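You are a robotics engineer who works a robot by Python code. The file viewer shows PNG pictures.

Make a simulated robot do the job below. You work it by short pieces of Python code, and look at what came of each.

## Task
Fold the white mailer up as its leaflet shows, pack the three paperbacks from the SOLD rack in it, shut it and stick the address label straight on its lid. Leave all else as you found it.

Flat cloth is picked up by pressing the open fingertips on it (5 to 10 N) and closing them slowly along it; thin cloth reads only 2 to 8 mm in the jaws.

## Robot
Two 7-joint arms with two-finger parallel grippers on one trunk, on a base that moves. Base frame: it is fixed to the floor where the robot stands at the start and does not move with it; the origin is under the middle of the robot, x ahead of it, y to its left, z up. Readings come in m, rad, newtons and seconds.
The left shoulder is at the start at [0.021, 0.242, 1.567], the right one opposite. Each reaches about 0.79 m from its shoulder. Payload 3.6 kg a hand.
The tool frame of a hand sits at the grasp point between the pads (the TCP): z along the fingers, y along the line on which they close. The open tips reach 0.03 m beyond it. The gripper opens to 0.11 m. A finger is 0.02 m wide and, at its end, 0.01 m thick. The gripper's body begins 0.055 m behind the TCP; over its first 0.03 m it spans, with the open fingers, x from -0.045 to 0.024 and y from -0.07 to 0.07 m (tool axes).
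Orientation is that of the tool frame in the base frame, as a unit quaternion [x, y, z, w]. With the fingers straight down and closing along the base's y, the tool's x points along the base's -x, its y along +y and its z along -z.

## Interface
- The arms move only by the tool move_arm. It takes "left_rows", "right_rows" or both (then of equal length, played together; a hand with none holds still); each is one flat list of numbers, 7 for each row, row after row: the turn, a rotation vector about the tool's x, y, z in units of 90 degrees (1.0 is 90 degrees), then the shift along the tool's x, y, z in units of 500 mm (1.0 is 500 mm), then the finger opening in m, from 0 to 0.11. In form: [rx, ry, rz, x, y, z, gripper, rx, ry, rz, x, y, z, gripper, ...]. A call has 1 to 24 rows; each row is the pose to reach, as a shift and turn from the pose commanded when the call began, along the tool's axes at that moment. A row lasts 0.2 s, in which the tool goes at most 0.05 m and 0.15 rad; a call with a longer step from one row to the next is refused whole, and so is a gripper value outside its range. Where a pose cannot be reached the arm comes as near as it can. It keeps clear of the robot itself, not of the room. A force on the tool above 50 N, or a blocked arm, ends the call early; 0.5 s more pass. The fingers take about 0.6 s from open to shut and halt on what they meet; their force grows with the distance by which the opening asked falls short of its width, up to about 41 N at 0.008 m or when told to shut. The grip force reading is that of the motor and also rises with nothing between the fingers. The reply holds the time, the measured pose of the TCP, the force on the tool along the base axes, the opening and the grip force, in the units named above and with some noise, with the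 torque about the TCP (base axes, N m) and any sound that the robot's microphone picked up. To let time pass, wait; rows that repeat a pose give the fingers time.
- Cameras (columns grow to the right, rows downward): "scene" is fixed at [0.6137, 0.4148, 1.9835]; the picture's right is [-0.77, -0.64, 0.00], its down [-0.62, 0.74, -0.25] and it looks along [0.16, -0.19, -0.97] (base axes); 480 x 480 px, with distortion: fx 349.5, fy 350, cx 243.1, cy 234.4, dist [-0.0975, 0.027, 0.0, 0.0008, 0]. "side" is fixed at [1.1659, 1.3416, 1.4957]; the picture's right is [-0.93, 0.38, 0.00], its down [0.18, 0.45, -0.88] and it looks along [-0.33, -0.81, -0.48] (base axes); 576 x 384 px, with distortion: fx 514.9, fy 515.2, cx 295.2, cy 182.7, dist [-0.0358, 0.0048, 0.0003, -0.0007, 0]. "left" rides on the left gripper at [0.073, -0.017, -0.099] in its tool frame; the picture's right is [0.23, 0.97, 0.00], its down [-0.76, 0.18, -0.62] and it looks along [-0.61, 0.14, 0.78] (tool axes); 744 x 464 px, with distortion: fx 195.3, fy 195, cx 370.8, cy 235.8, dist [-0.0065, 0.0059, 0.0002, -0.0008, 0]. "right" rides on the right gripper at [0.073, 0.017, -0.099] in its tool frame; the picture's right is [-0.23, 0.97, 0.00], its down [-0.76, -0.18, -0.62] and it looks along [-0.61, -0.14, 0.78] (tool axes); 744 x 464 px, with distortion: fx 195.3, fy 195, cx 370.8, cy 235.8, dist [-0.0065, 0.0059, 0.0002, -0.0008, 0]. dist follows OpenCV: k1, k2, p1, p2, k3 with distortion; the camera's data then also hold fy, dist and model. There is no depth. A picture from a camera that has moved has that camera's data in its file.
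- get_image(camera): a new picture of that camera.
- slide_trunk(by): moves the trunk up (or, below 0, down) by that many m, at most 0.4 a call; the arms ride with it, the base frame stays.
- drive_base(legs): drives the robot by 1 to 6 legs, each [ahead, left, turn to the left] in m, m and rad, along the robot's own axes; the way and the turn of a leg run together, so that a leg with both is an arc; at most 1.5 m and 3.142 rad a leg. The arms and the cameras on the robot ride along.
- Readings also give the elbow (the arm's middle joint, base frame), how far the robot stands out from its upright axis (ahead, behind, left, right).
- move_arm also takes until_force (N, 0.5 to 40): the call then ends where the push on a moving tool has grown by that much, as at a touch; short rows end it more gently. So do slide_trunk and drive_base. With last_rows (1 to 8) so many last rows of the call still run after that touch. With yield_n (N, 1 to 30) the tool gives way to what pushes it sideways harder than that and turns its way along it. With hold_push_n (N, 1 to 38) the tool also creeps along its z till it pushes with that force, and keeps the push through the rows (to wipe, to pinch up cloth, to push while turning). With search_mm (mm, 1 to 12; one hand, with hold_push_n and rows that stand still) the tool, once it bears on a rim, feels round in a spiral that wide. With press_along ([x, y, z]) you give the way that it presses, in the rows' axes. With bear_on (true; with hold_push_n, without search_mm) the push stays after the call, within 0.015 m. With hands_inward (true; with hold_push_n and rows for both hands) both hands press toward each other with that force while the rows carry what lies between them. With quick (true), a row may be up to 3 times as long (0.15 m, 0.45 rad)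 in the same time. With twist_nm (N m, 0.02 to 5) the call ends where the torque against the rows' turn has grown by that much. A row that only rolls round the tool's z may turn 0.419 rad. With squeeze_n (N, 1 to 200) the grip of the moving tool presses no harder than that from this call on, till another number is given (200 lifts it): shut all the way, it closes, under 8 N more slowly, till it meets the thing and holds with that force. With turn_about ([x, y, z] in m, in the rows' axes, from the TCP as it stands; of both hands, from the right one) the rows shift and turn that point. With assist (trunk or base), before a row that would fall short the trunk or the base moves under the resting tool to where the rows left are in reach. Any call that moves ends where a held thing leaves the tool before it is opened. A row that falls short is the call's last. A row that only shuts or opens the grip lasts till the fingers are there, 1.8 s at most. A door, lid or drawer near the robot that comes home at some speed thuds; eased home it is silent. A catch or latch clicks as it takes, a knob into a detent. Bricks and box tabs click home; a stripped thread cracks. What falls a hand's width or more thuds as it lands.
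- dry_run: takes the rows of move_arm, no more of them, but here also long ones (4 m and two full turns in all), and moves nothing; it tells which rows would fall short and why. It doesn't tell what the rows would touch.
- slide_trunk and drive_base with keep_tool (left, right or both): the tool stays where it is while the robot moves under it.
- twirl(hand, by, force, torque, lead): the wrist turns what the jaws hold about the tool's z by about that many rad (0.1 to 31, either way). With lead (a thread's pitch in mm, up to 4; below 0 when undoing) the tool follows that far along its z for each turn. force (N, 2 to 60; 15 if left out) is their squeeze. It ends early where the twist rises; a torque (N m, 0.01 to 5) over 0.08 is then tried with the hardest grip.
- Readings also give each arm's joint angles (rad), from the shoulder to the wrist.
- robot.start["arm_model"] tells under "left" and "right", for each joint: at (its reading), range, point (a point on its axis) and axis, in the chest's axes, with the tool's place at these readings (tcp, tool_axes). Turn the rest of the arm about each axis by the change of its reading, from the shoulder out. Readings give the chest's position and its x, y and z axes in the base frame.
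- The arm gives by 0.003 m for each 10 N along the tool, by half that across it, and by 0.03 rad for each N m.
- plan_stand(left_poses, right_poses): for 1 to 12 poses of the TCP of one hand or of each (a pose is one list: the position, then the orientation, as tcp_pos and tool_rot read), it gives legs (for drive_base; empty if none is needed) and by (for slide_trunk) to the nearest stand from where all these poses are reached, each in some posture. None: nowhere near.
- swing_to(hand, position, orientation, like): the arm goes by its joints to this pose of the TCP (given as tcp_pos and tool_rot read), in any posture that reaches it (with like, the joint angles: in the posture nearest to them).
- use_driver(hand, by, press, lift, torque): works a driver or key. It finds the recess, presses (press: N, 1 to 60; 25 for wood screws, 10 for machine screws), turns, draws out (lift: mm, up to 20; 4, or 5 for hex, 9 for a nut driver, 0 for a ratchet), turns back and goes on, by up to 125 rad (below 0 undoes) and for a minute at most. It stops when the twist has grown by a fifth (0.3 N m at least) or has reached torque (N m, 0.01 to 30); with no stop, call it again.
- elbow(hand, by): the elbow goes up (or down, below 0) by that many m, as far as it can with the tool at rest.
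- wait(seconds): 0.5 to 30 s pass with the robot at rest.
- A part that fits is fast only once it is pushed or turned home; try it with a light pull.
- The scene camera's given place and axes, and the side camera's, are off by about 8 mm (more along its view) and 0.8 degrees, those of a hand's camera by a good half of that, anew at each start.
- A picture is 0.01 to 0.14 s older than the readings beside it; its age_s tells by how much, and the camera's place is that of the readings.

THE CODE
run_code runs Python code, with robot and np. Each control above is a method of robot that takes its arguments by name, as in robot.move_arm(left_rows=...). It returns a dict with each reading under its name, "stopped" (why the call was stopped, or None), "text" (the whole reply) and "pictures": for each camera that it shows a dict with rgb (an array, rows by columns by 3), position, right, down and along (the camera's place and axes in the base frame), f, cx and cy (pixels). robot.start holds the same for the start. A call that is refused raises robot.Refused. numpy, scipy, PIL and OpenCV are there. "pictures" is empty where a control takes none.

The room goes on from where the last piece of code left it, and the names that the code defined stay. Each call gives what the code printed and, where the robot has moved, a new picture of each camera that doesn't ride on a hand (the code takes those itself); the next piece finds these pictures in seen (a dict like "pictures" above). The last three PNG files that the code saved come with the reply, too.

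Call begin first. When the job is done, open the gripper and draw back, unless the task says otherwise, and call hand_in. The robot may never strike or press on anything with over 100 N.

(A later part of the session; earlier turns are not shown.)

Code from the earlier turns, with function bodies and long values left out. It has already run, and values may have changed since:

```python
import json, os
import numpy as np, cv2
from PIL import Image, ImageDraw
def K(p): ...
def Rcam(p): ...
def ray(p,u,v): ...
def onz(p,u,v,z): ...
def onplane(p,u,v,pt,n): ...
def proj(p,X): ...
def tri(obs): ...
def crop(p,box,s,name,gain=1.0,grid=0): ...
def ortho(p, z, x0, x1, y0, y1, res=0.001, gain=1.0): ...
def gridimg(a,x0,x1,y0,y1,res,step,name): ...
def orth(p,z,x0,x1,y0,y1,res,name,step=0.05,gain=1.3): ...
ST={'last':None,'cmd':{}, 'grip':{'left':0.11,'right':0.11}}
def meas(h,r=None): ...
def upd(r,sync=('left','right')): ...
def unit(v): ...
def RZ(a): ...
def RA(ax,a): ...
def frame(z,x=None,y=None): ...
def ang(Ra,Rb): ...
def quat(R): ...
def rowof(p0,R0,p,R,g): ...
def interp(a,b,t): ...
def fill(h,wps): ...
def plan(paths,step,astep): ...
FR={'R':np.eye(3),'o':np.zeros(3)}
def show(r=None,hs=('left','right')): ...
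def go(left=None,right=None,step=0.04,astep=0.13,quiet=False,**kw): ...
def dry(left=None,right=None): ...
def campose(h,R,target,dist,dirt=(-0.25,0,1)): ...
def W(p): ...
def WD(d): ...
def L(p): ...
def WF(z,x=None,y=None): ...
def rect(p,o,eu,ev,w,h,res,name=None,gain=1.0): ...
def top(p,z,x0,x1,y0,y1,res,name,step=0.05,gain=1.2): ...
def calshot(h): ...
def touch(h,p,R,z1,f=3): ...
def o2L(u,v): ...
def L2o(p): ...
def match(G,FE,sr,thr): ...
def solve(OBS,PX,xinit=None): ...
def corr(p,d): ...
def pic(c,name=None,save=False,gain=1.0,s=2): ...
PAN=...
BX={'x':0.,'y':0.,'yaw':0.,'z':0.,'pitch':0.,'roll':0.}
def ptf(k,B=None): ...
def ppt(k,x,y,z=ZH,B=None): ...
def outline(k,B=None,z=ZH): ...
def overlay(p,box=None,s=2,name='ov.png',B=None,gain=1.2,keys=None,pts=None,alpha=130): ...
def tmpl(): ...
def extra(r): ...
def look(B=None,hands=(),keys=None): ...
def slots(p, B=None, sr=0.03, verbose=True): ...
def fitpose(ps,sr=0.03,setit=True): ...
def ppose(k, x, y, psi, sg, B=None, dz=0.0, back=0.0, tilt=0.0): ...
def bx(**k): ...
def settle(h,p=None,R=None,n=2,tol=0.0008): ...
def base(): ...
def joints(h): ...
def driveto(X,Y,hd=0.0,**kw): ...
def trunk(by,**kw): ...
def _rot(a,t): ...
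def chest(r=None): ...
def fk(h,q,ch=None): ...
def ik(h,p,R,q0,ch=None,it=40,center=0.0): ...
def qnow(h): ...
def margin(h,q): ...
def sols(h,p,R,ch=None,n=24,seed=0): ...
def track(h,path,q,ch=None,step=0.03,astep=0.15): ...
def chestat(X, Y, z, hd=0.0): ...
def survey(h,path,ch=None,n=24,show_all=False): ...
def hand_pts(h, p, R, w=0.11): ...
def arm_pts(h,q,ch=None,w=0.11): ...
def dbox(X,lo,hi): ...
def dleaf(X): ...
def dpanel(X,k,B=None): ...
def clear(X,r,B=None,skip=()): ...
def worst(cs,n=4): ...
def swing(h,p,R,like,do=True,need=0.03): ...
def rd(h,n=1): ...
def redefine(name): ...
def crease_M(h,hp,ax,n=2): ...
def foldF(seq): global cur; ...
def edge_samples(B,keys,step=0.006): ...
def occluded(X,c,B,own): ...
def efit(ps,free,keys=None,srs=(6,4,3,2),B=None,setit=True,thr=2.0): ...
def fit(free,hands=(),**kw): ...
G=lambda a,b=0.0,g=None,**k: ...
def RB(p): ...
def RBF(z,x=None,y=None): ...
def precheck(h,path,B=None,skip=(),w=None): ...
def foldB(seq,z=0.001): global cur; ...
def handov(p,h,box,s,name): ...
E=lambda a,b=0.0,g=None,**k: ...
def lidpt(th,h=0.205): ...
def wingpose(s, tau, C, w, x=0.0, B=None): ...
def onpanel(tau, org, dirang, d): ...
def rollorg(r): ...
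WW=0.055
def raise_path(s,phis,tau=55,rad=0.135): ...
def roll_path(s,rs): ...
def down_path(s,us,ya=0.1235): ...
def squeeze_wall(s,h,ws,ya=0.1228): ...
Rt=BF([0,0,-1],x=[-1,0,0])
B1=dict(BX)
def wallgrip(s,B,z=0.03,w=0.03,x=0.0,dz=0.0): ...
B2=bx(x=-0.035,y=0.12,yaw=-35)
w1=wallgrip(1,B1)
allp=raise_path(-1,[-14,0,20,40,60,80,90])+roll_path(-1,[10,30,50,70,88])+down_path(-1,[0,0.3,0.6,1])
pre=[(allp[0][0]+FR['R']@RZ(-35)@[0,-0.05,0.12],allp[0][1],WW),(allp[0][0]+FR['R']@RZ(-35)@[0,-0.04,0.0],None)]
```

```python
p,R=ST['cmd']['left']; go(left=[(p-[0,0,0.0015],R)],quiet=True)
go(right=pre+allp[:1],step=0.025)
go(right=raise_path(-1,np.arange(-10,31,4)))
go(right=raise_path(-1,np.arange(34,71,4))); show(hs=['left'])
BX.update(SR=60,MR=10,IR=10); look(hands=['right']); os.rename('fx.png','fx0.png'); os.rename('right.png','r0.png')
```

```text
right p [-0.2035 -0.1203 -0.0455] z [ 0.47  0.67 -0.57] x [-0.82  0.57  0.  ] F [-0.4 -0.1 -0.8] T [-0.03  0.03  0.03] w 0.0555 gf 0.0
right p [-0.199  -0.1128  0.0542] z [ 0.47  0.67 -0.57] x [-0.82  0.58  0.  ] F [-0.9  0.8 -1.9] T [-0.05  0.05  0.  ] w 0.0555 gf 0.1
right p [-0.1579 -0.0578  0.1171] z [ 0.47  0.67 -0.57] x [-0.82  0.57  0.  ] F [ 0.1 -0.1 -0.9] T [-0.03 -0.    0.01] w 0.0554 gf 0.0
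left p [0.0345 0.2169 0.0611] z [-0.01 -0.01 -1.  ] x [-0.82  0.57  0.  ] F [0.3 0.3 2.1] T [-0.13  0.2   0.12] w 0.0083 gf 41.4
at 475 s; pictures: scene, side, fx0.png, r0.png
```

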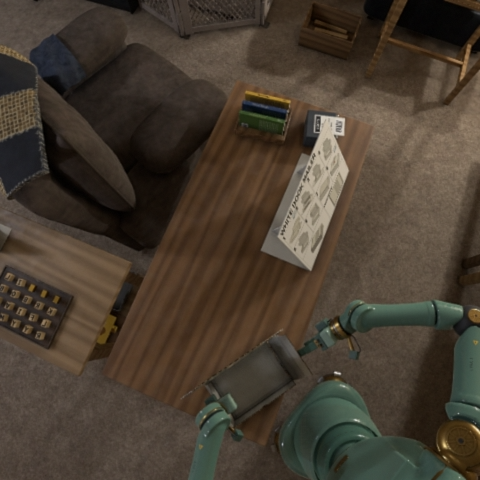

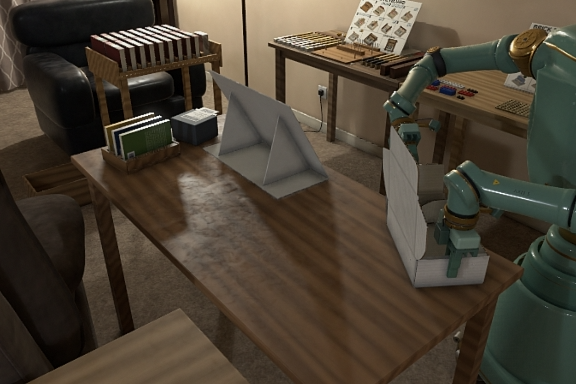

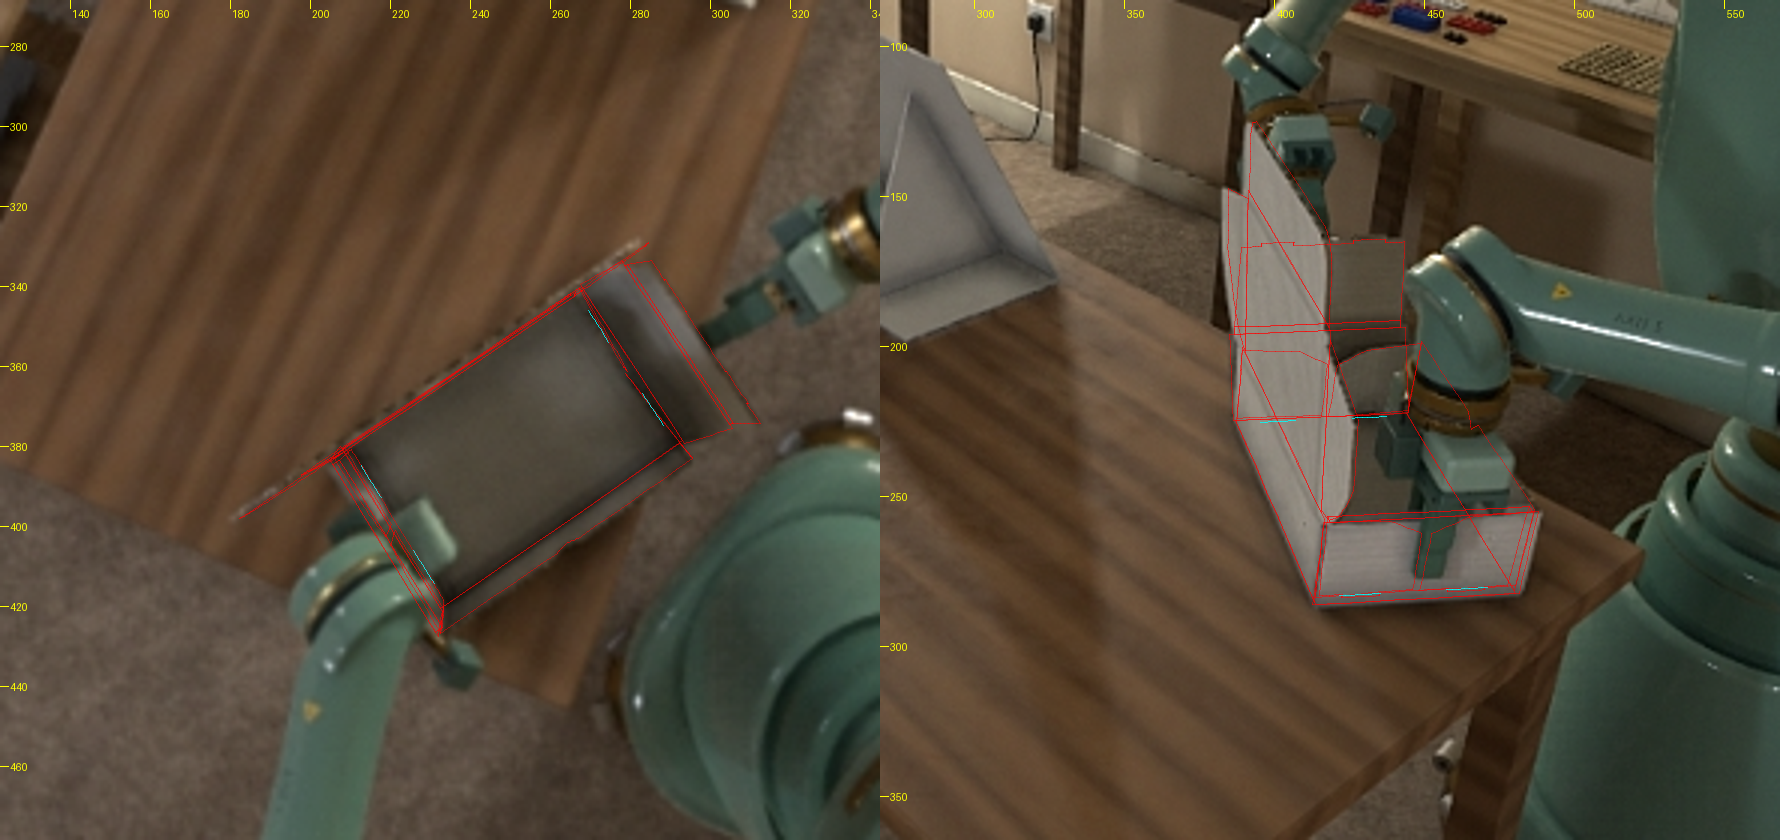

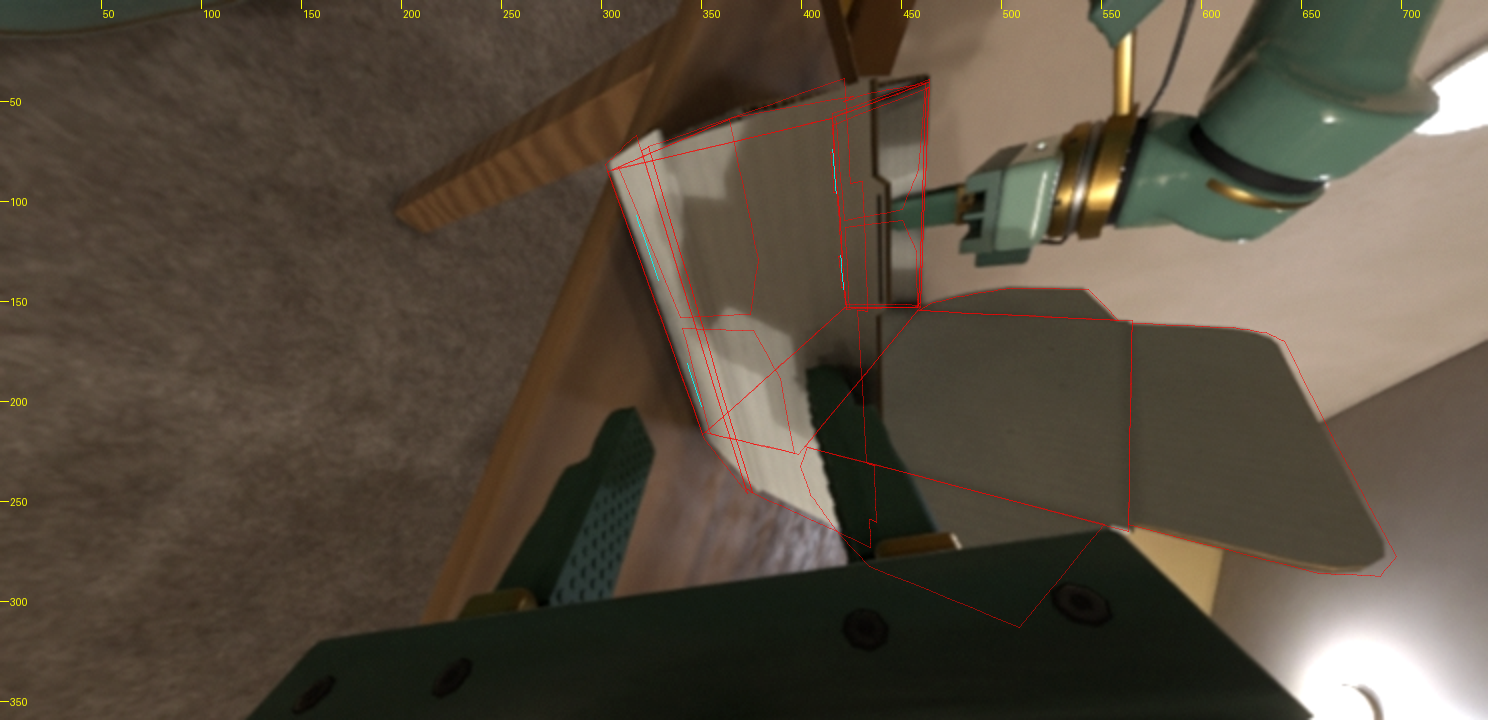

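```python
ok=lambda h,f=12: ST['ok'] and np.linalg.norm(ST['last'][h+'_force'])<f
go(right=raise_path(-1,np.arange(73,91,3)))
if ok('right'): go(right=roll_path(-1,np.arange(5,31,5)))
if ok('right'): go(right=roll_path(-1,np.arange(35,61,5)))
if ok('right'): go(right=roll_path(-1,np.arange(64,85,4)))
BX.update(SR=90,MR=42,IR=42); overlay(pic('right'),(0,0,744,360),2,'r0.png')
if ok('right'): go(right=down_path(-1,np.linspace(0,0.4,7)))
if ok('right'): go(right=down_path(-1,np.linspace(0.47,1,9)))
BX.update(SR=90,MR=65,IR=65); look(hands=['right']); show(hs=['left'])
```

```text
right p [-0.1336 -0.0216  0.1259] z [ 0.47  0.67 -0.57] x [-0.82  0.57  0.  ] F [-1.5 -0.3 -1.7] T [-0.03  0.03  0.01] w 0.0555 gf 0.1
right p [-0.1169  0.0043  0.1253] z [ 0.42  0.59 -0.68] x [-0.82  0.58 -0.01] F [-0.9 -1.8  0.5] T [ 0.04 -0.04 -0.01] w 0.0553 gf 0.0
right p [-0.1044  0.02    0.1091] z [ 0.36  0.51 -0.78] x [-0.81  0.58 -0.  ] F [-0.2 -0.8  3.5] T [ 0.14 -0.09  0.01] w 0.0557 gf 0.9
right p [-0.1017  0.023   0.0958] z [ 0.31  0.43 -0.85] x [-0.82  0.58 -0.01] F [-1.8  1.4  2.7] T [ 0.06 -0.02  0.03] w 0.0557 gf 1.1
right p [-0.0943  0.0317  0.0845] z [ 0.18  0.25 -0.95] x [-0.82  0.58 -0.  ] F [-0.1 -1.1  2.1] T [ 0.04 -0.04  0.02] w 0.0555 gf 0.4
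right p [-0.0904  0.0403  0.0673] z [ 0.01  0.   -1.  ] x [-0.82  0.58 -0.  ] F [-0.   1.3  2. ] T [ 0.1  -0.03 -0.02] w 0.0556 gf 0.2
left p [0.0339 0.2175 0.0605] z [ 0. -0. -1.] x [-0.82  0.57 -0.  ] F [-0.5 -2.1  1.9] T [-0.1  -0.34 -0.04] w 0.0083 gf 40.5
at 486 s; pictures: scene, side, r0.png, fx.png, right.png
```

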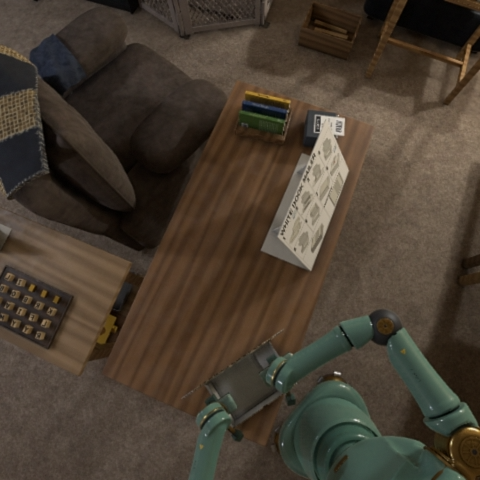

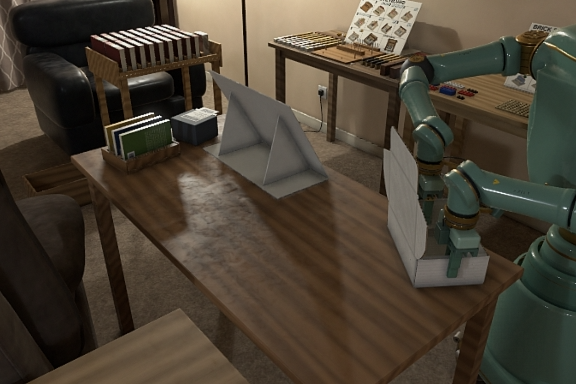

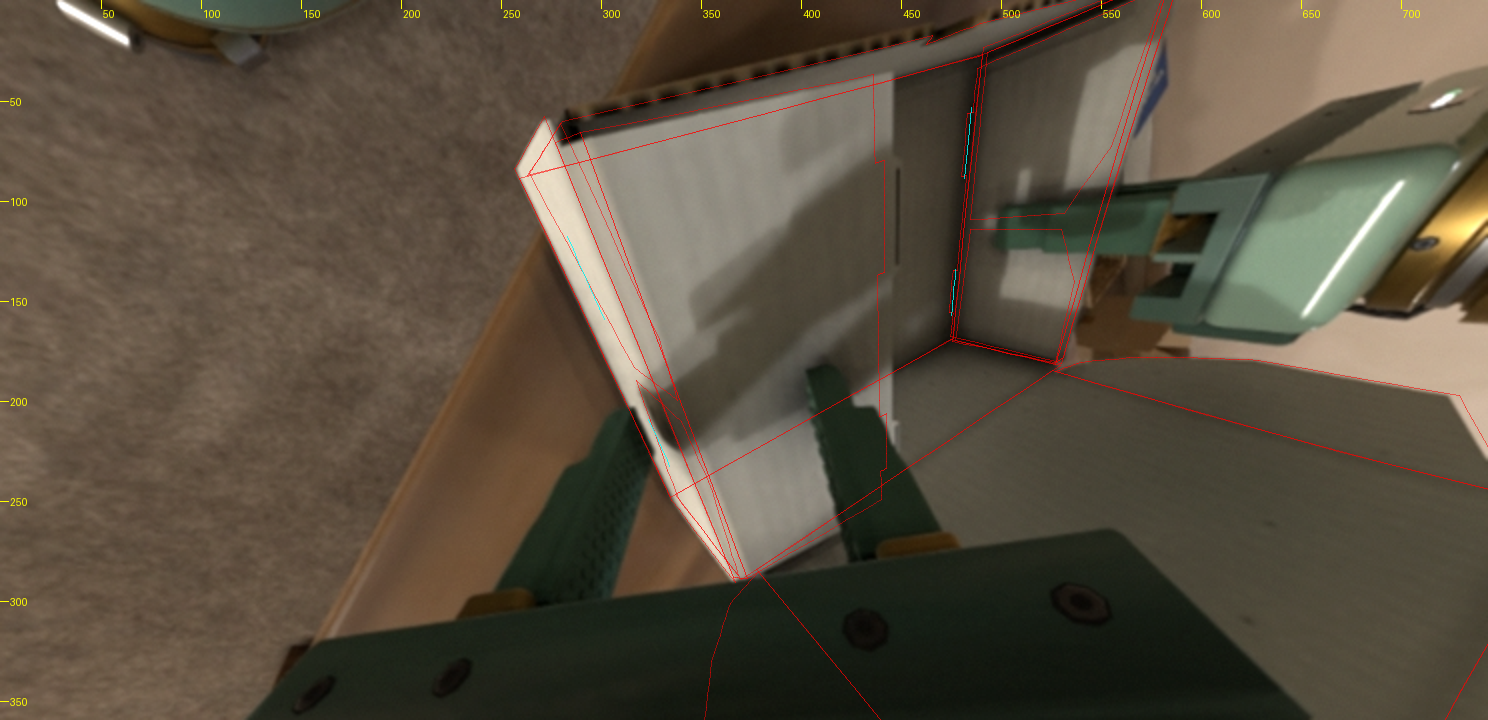

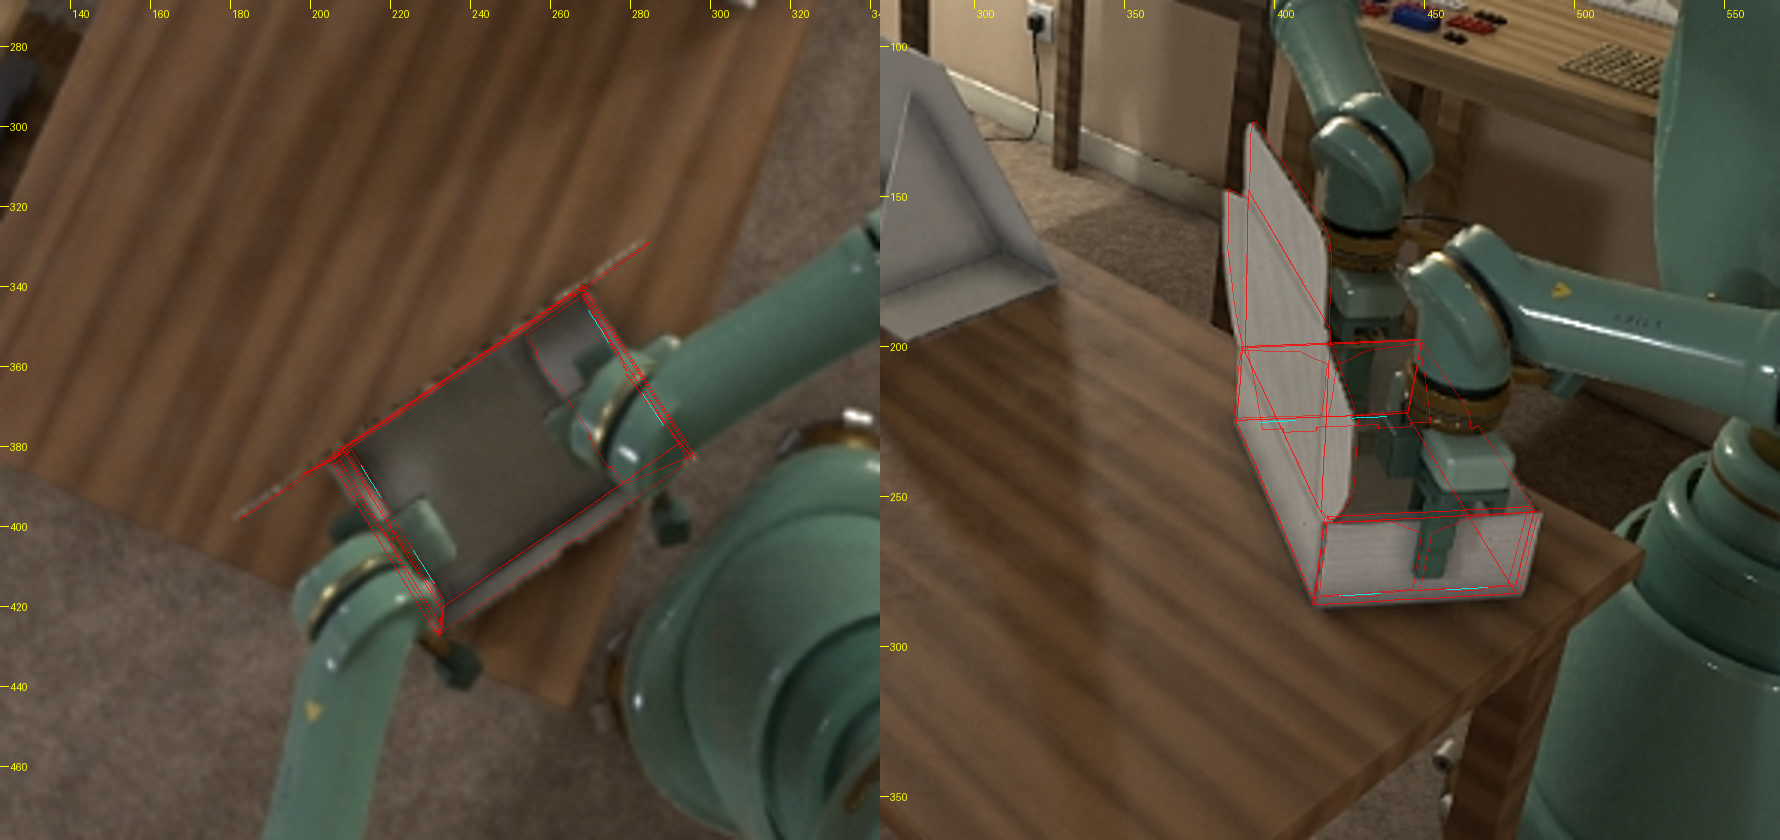

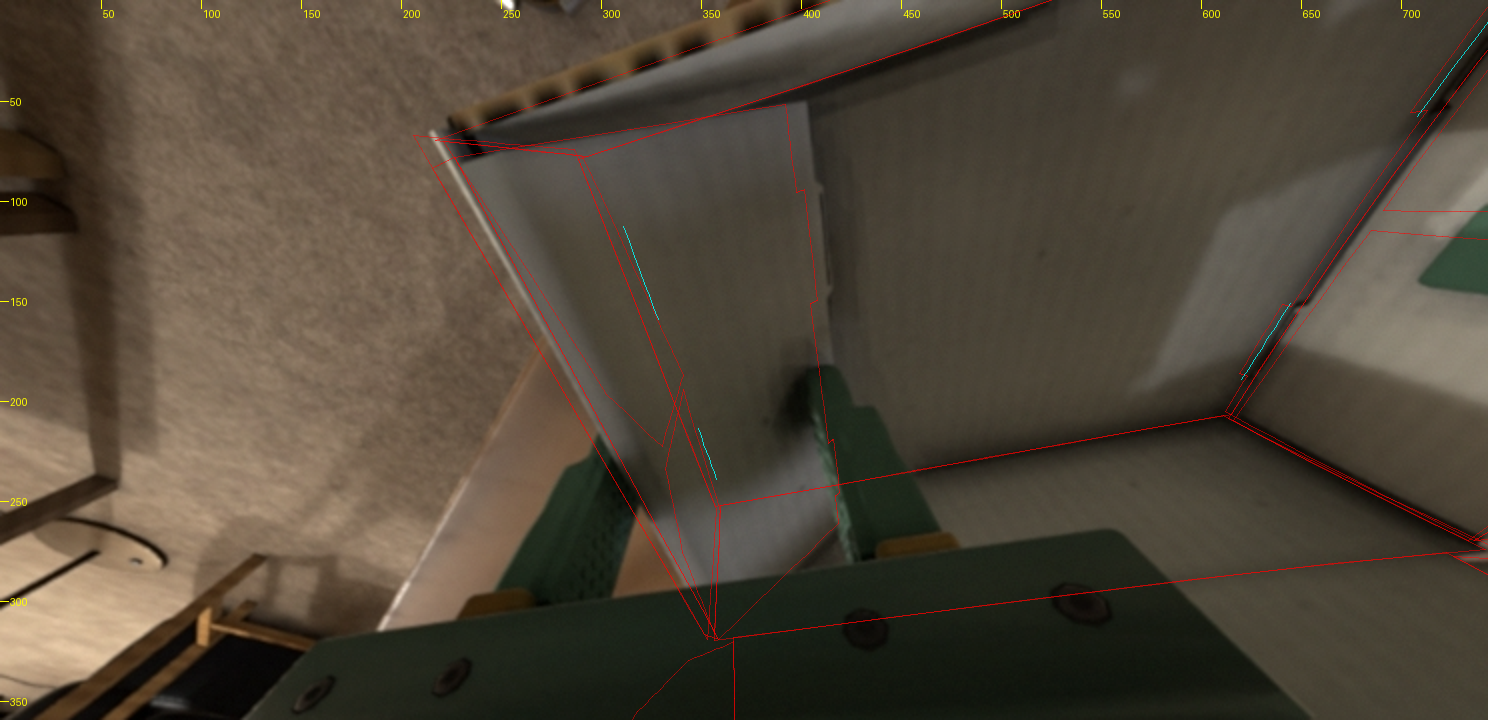

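```python
go(right=[(None,None,WW)],squeeze_n=200,quiet=True)
squeeze_wall(-1,'right',[(0.047,0.031),(0.039,0.024),(0.033,0.018),(0.028,0.013)],ya=0.122)
go(left=[(None,None,0.03)],quiet=True)
squeeze_wall(-1,'right',[(0.022,0.013)],ya=0.122)
p,R,_=wingpose(-1,0,(0.122-0.012,0.014),0.012)
go(right=[(p,R,0.004)]*4)
go(right=[(p,R,0.0)]*3)
BX.update(MR=90,IR=90,eFR=90,eBR=90)
overlay(pic('right'),(150,30,550,310),3.5,'r1.png',keys=[],gain=1.8); show()
```

```text
right p [-0.0927  0.0401  0.0597] z [ 0.  0. -1.] x [-0.82  0.58  0.  ] F [1.  1.6 1. ] T [ 0.06 -0.05 -0.01] w 0.047 gf 1.2
right p [-0.0939  0.0375  0.0534] z [ 0.  0. -1.] x [-0.82  0.58  0.  ] F [0.2 0.6 2.5] T [ 0.09 -0.06  0.  ] w 0.039 gf 0.9
right p [-0.0948  0.0342  0.047 ] z [ 0.  0. -1.] x [-0.82  0.58  0.  ] F [1.  0.5 0.9] T [ 0.08 -0.01  0.  ] w 0.0333 gf 1.2
right p [-0.0965  0.0337  0.0469] z [ 0.01  0.   -1.  ] x [-0.82  0.58 -0.01] F [3.8 3.3 8.7] T [ 0.19 -0.23  0.  ] w 0.029 gf 4.8
right p [-0.0986  0.0293  0.0448] z [ 0.01  0.01 -1.  ] x [-0.82  0.58 -0.  ] F [1.6 1.9 6.5] T [ 0.5  -0.36  0.05] w 0.0247 gf 18.6
right p [-0.1037  0.0249  0.0465] z [ 0.01  0.01 -1.  ] x [-0.82  0.58 -0.01] F [ 0.  -0.2  8.5] T [ 0.17 -0.23 -0.04] w 0.0116 gf 19.7
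right p [-0.1023  0.025   0.0461] z [ 0.01 -0.   -1.  ] x [-0.82  0.58 -0.01] F [-1.6  0.3  7. ] T [-0.18 -0.03 -0.06] w 0.0091 gf 41.2
left p [0.0342 0.2173 0.0611] z [ 0. -0. -1.] x [-0.82  0.57 -0.  ] F [ 0.4 -0.3  0.6] T [0.01 0.01 0.04] w 0.0303 gf 0.0
right p [-0.1023  0.025   0.0461] z [ 0.01 -0.   -1.  ] x [-0.82  0.58 -0.01] F [-1.6  0.3  7. ] T [-0.18 -0.03 -0.06] w 0.0091 gf 41.2
at 493 s; pictures: scene, side, r1.png
```

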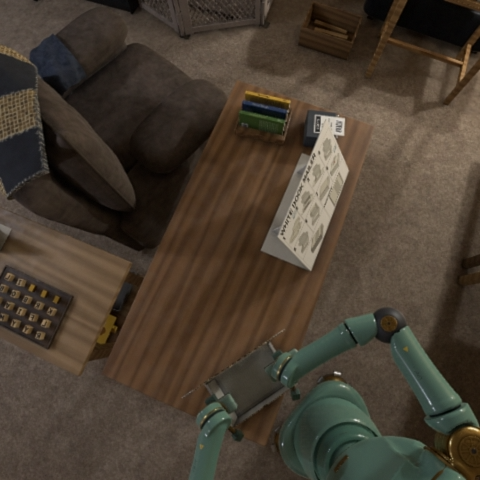

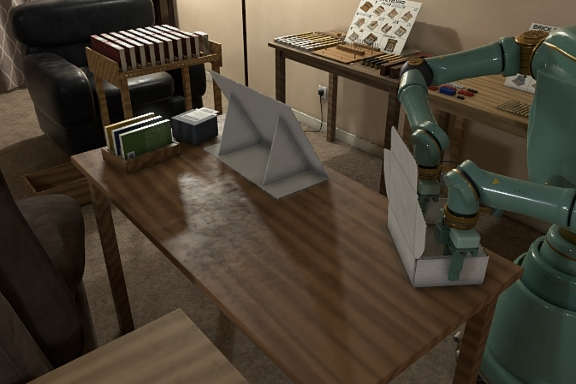

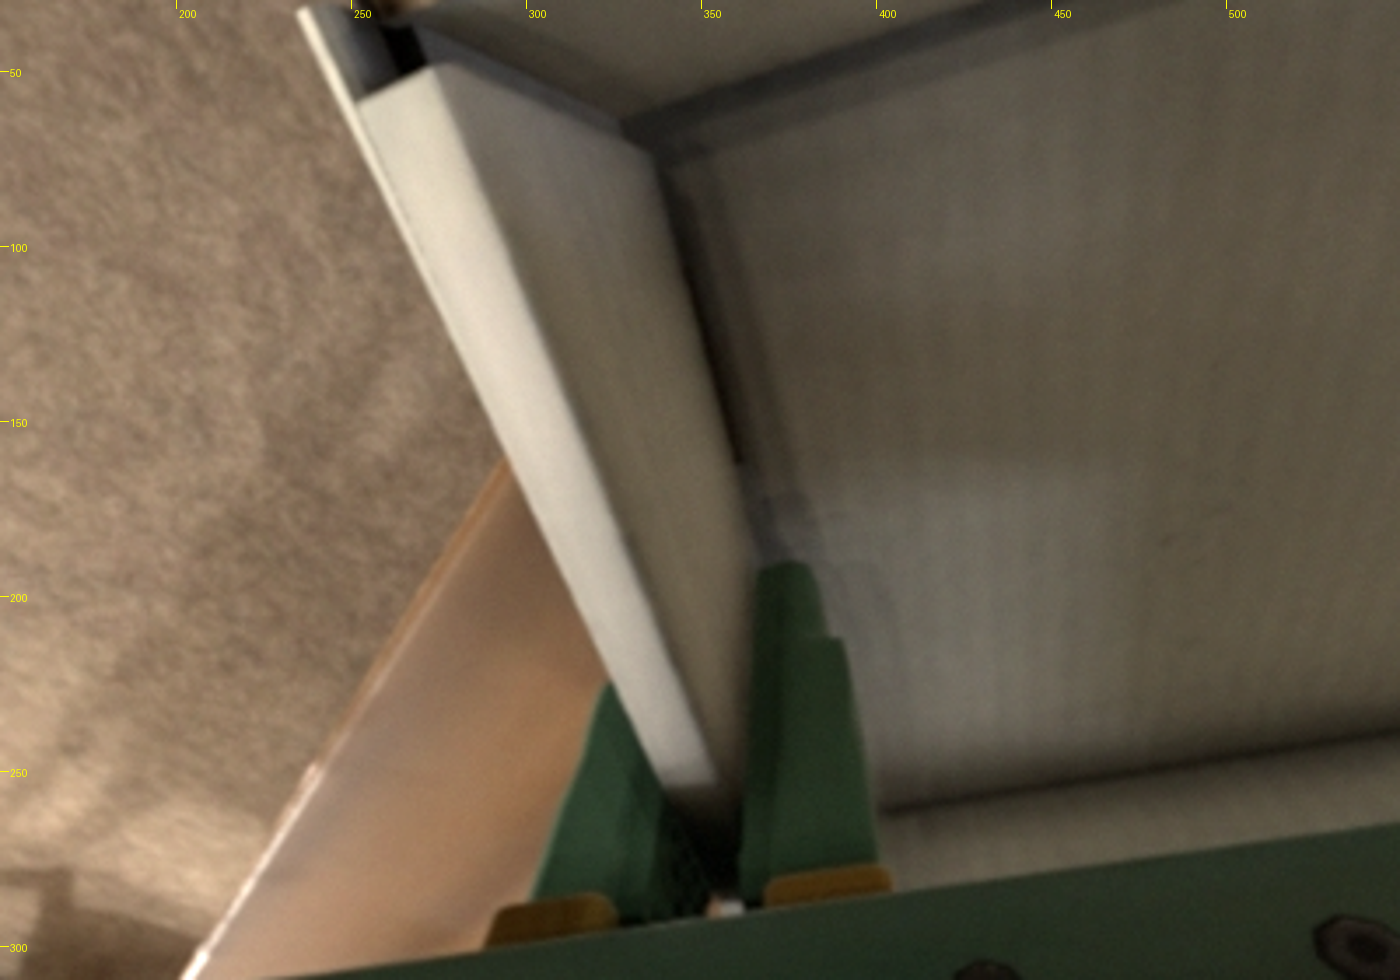

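```python
go(right=[(None,None,0.016)]*2); go(right=[(None,None,0.03)]*2)
a=overlay(pic('right'),(200,30,500,290),3,None,keys=[],gain=1.8)
p,R=ST['cmd']['right']
go(right=[(p+[0,0,0.085],R)],quiet=True); go(right=[(None,None,0.0)],quiet=True)
go(right=[(p+[0,0,0.071],R)],quiet=True)
go(right=[(p+[0,0,0.055],R)],step=0.002,until_force=3)
for f in (5,12,22,5):
    p,R=ST['cmd']['right']; go(right=[(p,R)]*5,hold_push_n=f)
go(right=[(p+[0,0,0.04],R,0.08)])
b=overlay(pic('right'),(200,30,500,290),3,None,keys=[],gain=1.8)
im=Image.new('RGB',(1800,780)); im.paste(a,(0,0)); im.paste(b,(900,0)); im.save('a.png')
```

```text
right p [-0.1019  0.024   0.0451] z [ 0. -0. -1.] x [-0.82  0.58 -0.01] F [-0.7 -0.2  0.3] T [ 0.03  0.   -0.03] w 0.0156 gf 0.0
right p [-0.1021  0.0242  0.0453] z [ 0. -0. -1.] x [-0.82  0.58 -0.01] F [-0.2  0.3 -0.4] T [ 0.06 -0.02  0.  ] w 0.0297 gf 0.0
  >> stopped in row 6 (right hand): the force on the tool changed by as much as was asked; the commanded pose now lies on the row's line, as far along as the tool got
right p [-0.1017  0.0223  0.1061] z [ 0.01 -0.   -1.  ] x [-0.82  0.58 -0.01] F [0.8 1.2 2. ] T [ 0.03 -0.02  0.01] w 0.0 gf 32.1
right p [-0.1016  0.0223  0.1058] z [ 0.  0. -1.] x [-0.82  0.58  0.  ] F [-0.9  0.6  5.5] T [ 0.03  0.07 -0.02] w 0.0 gf 31.9
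right p [-0.1016  0.0223  0.1057] z [ 0. -0. -1.] x [-0.82  0.58 -0.  ] F [-2.5 -1.  10.4] T [0.01 0.06 0.02] w 0.0 gf 31.9
right p [-0.1017  0.0223  0.1056] z [ 0.01 -0.   -1.  ] x [-0.82  0.58 -0.01] F [-1.8 -0.7 22.7] T [ 0.04  0.1  -0.03] w 0.0 gf 31.3
right p [-0.1017  0.0223  0.1059] z [ 0. -0. -1.] x [-0.82  0.58 -0.01] F [-1.3 -0.5  6.5] T [-0.    0.03  0.02] w 0.0 gf 31.6
right p [-0.1022  0.0263  0.1437] z [ 0. -0. -1.] x [-0.82  0.58 -0.01] F [ 0.3 -0.4 -0.3] T [ 0.03 -0.02 -0.01] w 0.08 gf 0.2
at 505 s; pictures: scene, side, a.png
```

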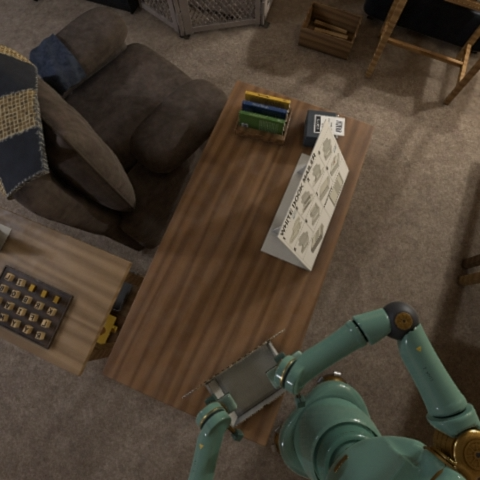

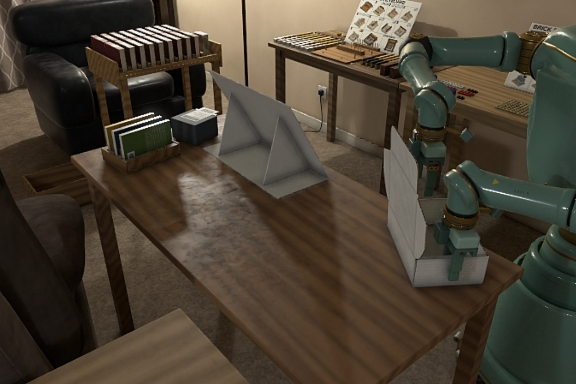

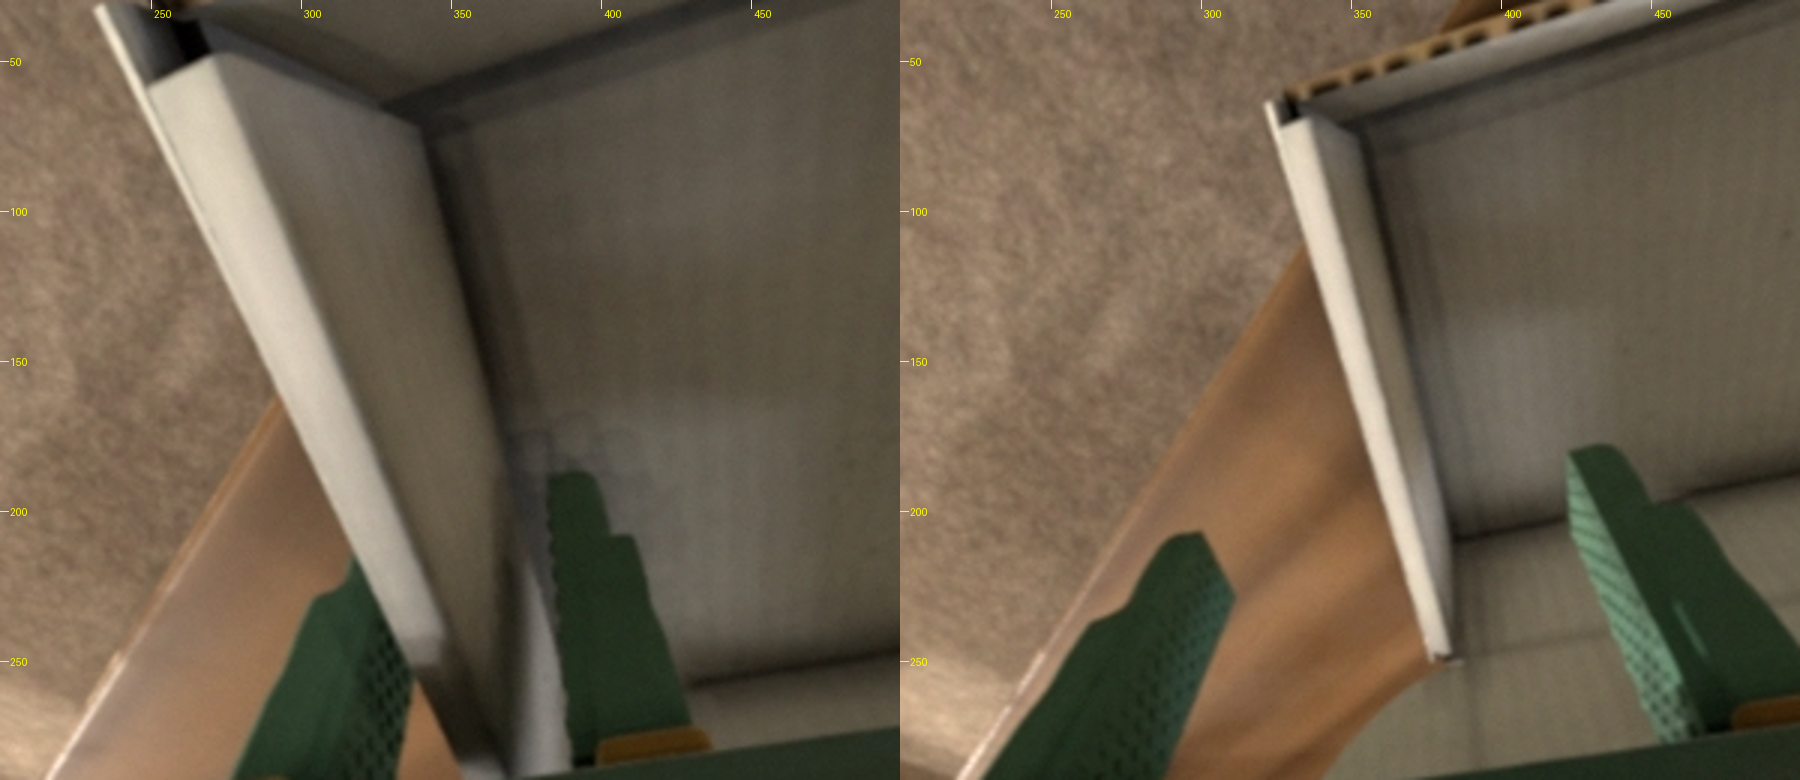

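```python
fit('x y yaw',srs=(4,3,2),hands=['right','left']); B1=dict(BX)
Rv=BF([0,1,-0.15],x=[-1,0,0])
go(right=[(W(BP(0.0,-0.22,0.16)),BF([0,0.5,-1],x=[-1,0,0]),0.11),(W(BP(0.04,-0.24,0.14)),Rv)]); joints('right')
go(left=[wallgrip(1,B1,w=0.03)],quiet=True)
go(left=[(None,None,0.0)],squeeze_n=41)
def held(roll,dz):
    B=dict(B1,roll=-roll); c0=BP(0,0.1178,0.03,B1); c=BP(0,0.1178,0.03,B); B['x']+=c0[0]-c[0]; B['y']+=c0[1]-c[1]; B['z']+=c0[2]-c[2]+dz
    R,t=ptf('base',B); Rt=FR['R']@R@frame([0,0,-1],x=[-1,0,0]); return B,(tipP(BP(0,0.1178,0.03,B),Rt),Rt,0.0)
path=[held(0,0.03)[1],held(30,0.07)[1],held(65,0.09)[1]]
r=dry(left=path)
print(BP(0,-0.121,0,held(65,0.09)[0]),min(outline(k,held(65,0.09)[0])[:,2].min() for k in PAN))
```

```text
fit {'x': -0.0367, 'y': 0.1165, 'yaw': -35.4} med px 0.73 n 437
right p [-0.1425 -0.1055  0.1411] z [ 0.57  0.81 -0.15] x [-0.82  0.58  0.  ] F [ 0.8  0.2 -1.7] T [ 0.03 -0.02  0.  ] w 0.1101 gf 0.2
right q [0.579, 1.045, -0.675, 1.665, 2.855, -1.063, 0.199] elb [-0.5368 -0.2406  0.2323]
left p [0.0325 0.2132 0.0607] z [ 0. -0. -1.] x [-0.82  0.58 -0.  ] F [ 0.2 -0.3 -0.6] T [-0.02 -0.02  0.02] w 0.0086 gf 41.2
dry: every row is in reach
[-0.0426  0.1081  0.3237] 0.10505519462187278
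at 509 s; pictures: scene, side
```

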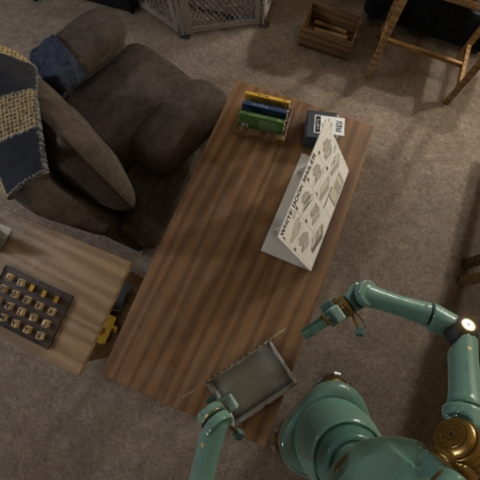

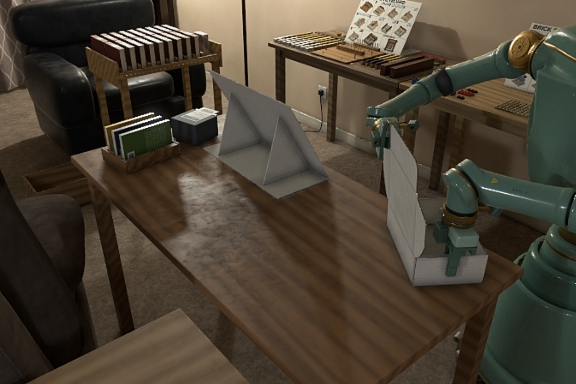

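```python
go(left=path,step=0.02,astep=0.07)
Bh=held(65,0.09)[0]
ims=[]
for tgt,sy in (((0.03,-0.02,0.13),1),((0.03,-0.085,0.27),-1)):
    pp=(W(BP(*tgt,B1)),BF([0,1,-0.1],x=[-1,0,0],B=B1))
    print(worst([clear(*hand_pts('right',*pp,0.11),Bh)]))
    go(right=[pp]); P=pic('right'); R,t=ptf('base',Bh)
    ims.append(rect(P,W(R@[-0.09,sy*0.1145-0.025,0]+t),WD(R[:,0]),WD(R[:,1]),0.18,0.05,0.00012,None,1.5))
Image.fromarray(np.vstack(ims)).save('a.png'); overlay(P,(0,0,744,360),2,'b.png',Bh);
```

```text
left p [0.0468 0.2353 0.1331] z [-0.53 -0.74 -0.42] x [-0.82  0.58  0.  ] F [ 0.4 -0.4 -1.3] T [ 0.04 -0.01 -0.01] w 0.0086 gf 41.6
[('base', 0.034), ('B', 0.051), ('table', 0.06), ('IL', 0.096)]
right p [-0.0228  0.0843  0.1313] z [ 0.57  0.81 -0.1 ] x [-0.82  0.57  0.01] F [-0.1 -0.6  0.1] T [-0.02 -0.02 -0.03] w 0.1101 gf 0.1
[('base', 0.039), ('SR', 0.04), ('IR', 0.042), ('eBR', 0.046)]
right p [-0.0608  0.0282  0.2707] z [ 0.58  0.81 -0.1 ] x [-0.82  0.58  0.  ] F [ 0.4 -0.5 -0.2] T [-0.01  0.   -0.02] w 0.1101 gf 0.1
at 516 s; pictures: scene, side, a.png, b.png
```

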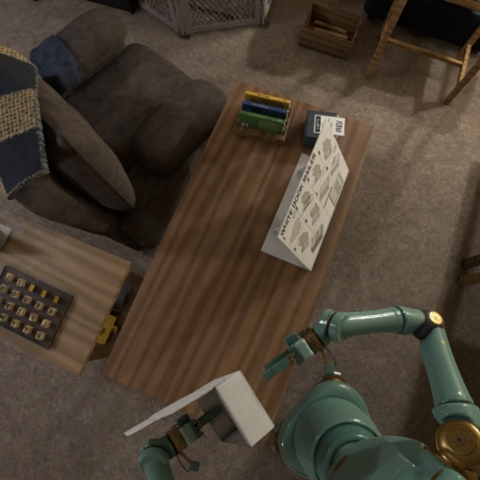

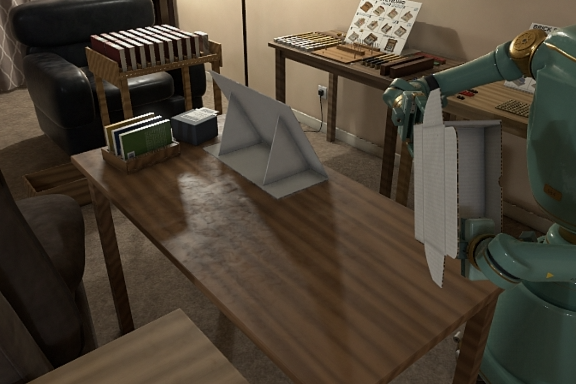

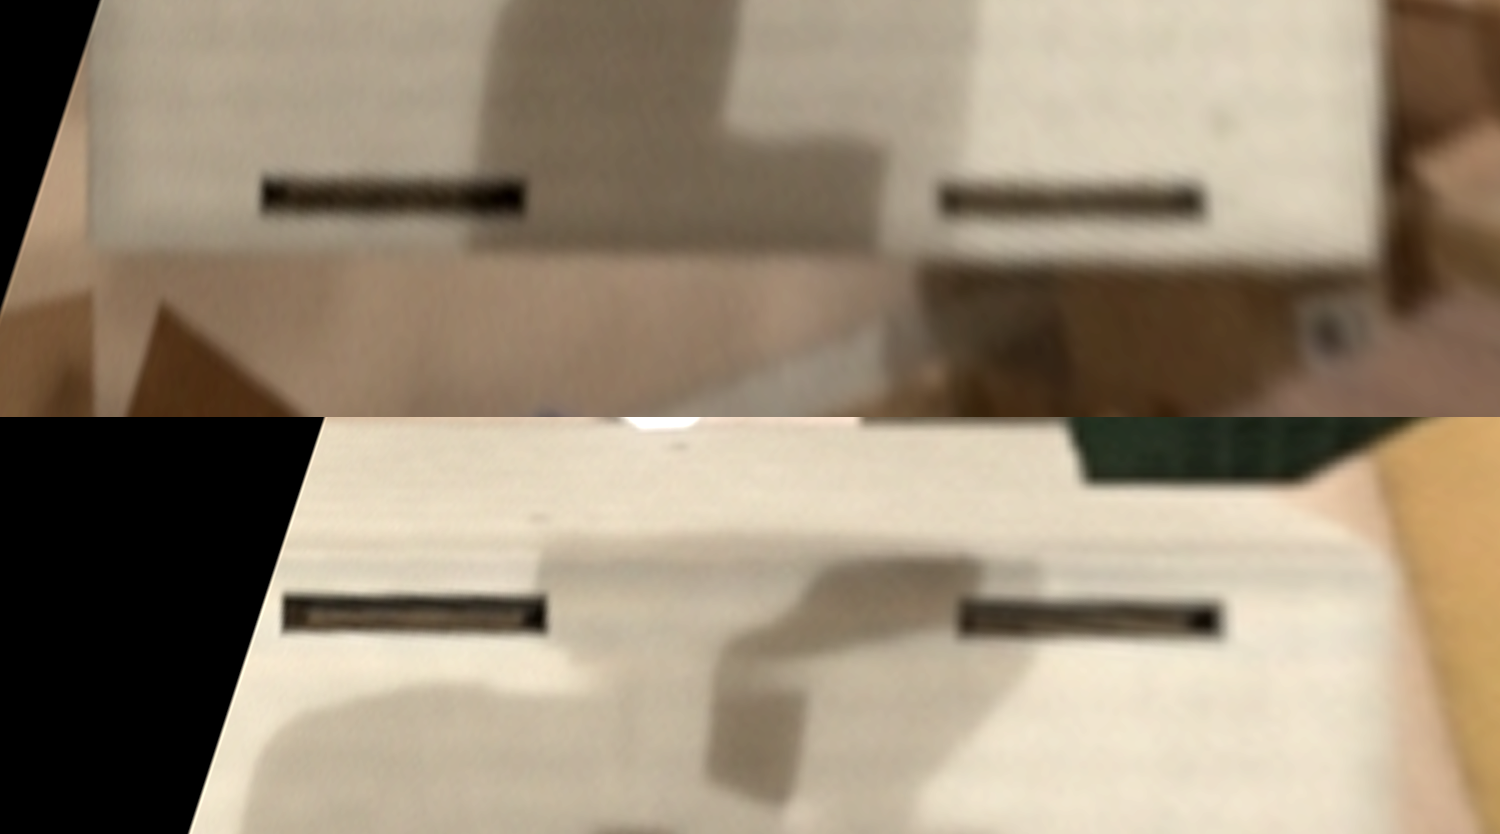

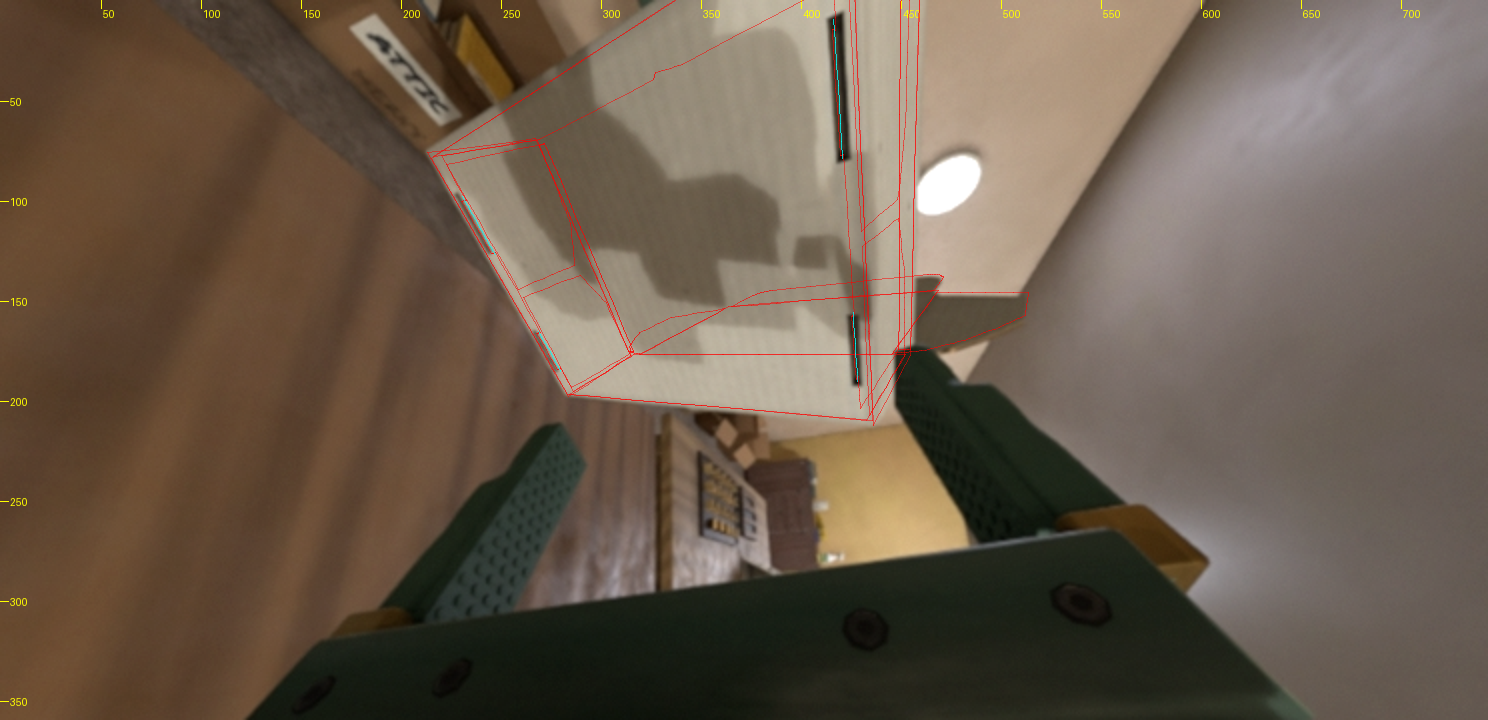

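```python
go(right=[(W(BP(0.02,-0.22,0.22,B1)),None),(W([-0.20,-0.16,0.18]),WF([0.4,0.4,-1],x=[-1,0,0]),0.05)],quiet=True)
B2=dict(B1,x=-0.04,y=0.10,yaw=0)
go(left=[held(30,0.07)[1],held(0,0.03)[1],wallgrip(1,B2,w=0,dz=0.02),wallgrip(1,B2,w=0,dz=0.006)],step=0.02,astep=0.07)
go(left=[wallgrip(1,B2,w=0,dz=-0.004)],step=0.002,until_force=2.5)
go(left=[(None,None,0.035)],quiet=True)
go(left=[wallgrip(1,B2,w=0.035,dz=0.09)],quiet=True)
BX.update(B2); fit('x y yaw lid',srs=(4,3,2),hands=['left'])
# compare wall heights with one hand
Rt=BF([0,0,-1],x=[-1,0,0])
for s in (1,-1):
    go(left=[(tipP(BP(-0.01,s*0.1165,0.12),Rt),Rt,0.0),(tipP(BP(-0.01,s*0.1165,0.086),Rt),Rt,0.0)],quiet=True)
    go(left=[(tipP(BP(-0.01,s*0.1165,0.07),Rt),Rt,0.0)],step=0.002,until_force=3,quiet=True)
    p,R=ST['cmd']['left']; go(left=[(p,R)]*4,hold_push_n=6)
    go(left=[(tipP(BP(-0.01,s*0.1165,0.12),Rt),Rt,0.0)],quiet=True)
look()
```

```text
left p [-0.0397  0.2165  0.0656] z [-0.  0. -1.] x [-1.  0.  0.] F [-0.3  0.4 -1.4] T [0.09 0.02 0.01] w 0.0086 gf 40.4
  >> stopped in row 5 (left hand): the force on the tool changed by as much as was asked; the commanded pose now lies on the row's line, as far along as the tool got
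left p [-0.039   0.2174  0.061 ] z [-0.  0. -1.] x [-1.  0.  0.] F [-0.9 -0.6 -1.2] T [ 0.04 -0.    0.02] w 0.0086 gf 41.3
fit {'x': -0.0389, 'y': 0.0967, 'yaw': 0.1, 'lid': -2.2} med px 0.42 n 418
  >> heard: click, click | stopped in row 7 (left hand): the force on the tool changed by as much as was asked; the commanded pose now lies on the row's line, as far along as the tool got
  >> heard: click, click
left p [-0.0509  0.2131  0.1066] z [-0. -0. -1.] x [-1.   -0.01  0.  ] F [ 0.1 -0.3  6.2] T [-0.02 -0.08  0.01] w 0.0001 gf 32.1
  >> stopped in row 6 (left hand): the force on the tool changed by as much as was asked; the commanded pose now lies on the row's line, as far along as the tool got
left p [-0.0497 -0.0181  0.108 ] z [ 0.  0. -1.] x [-1.  0. -0.] F [-0.5  1.7  6.8] T [ 0.05  0.07 -0.01] w 0.0001 gf 31.9
at 539 s; pictures: scene, side, fx.png
```

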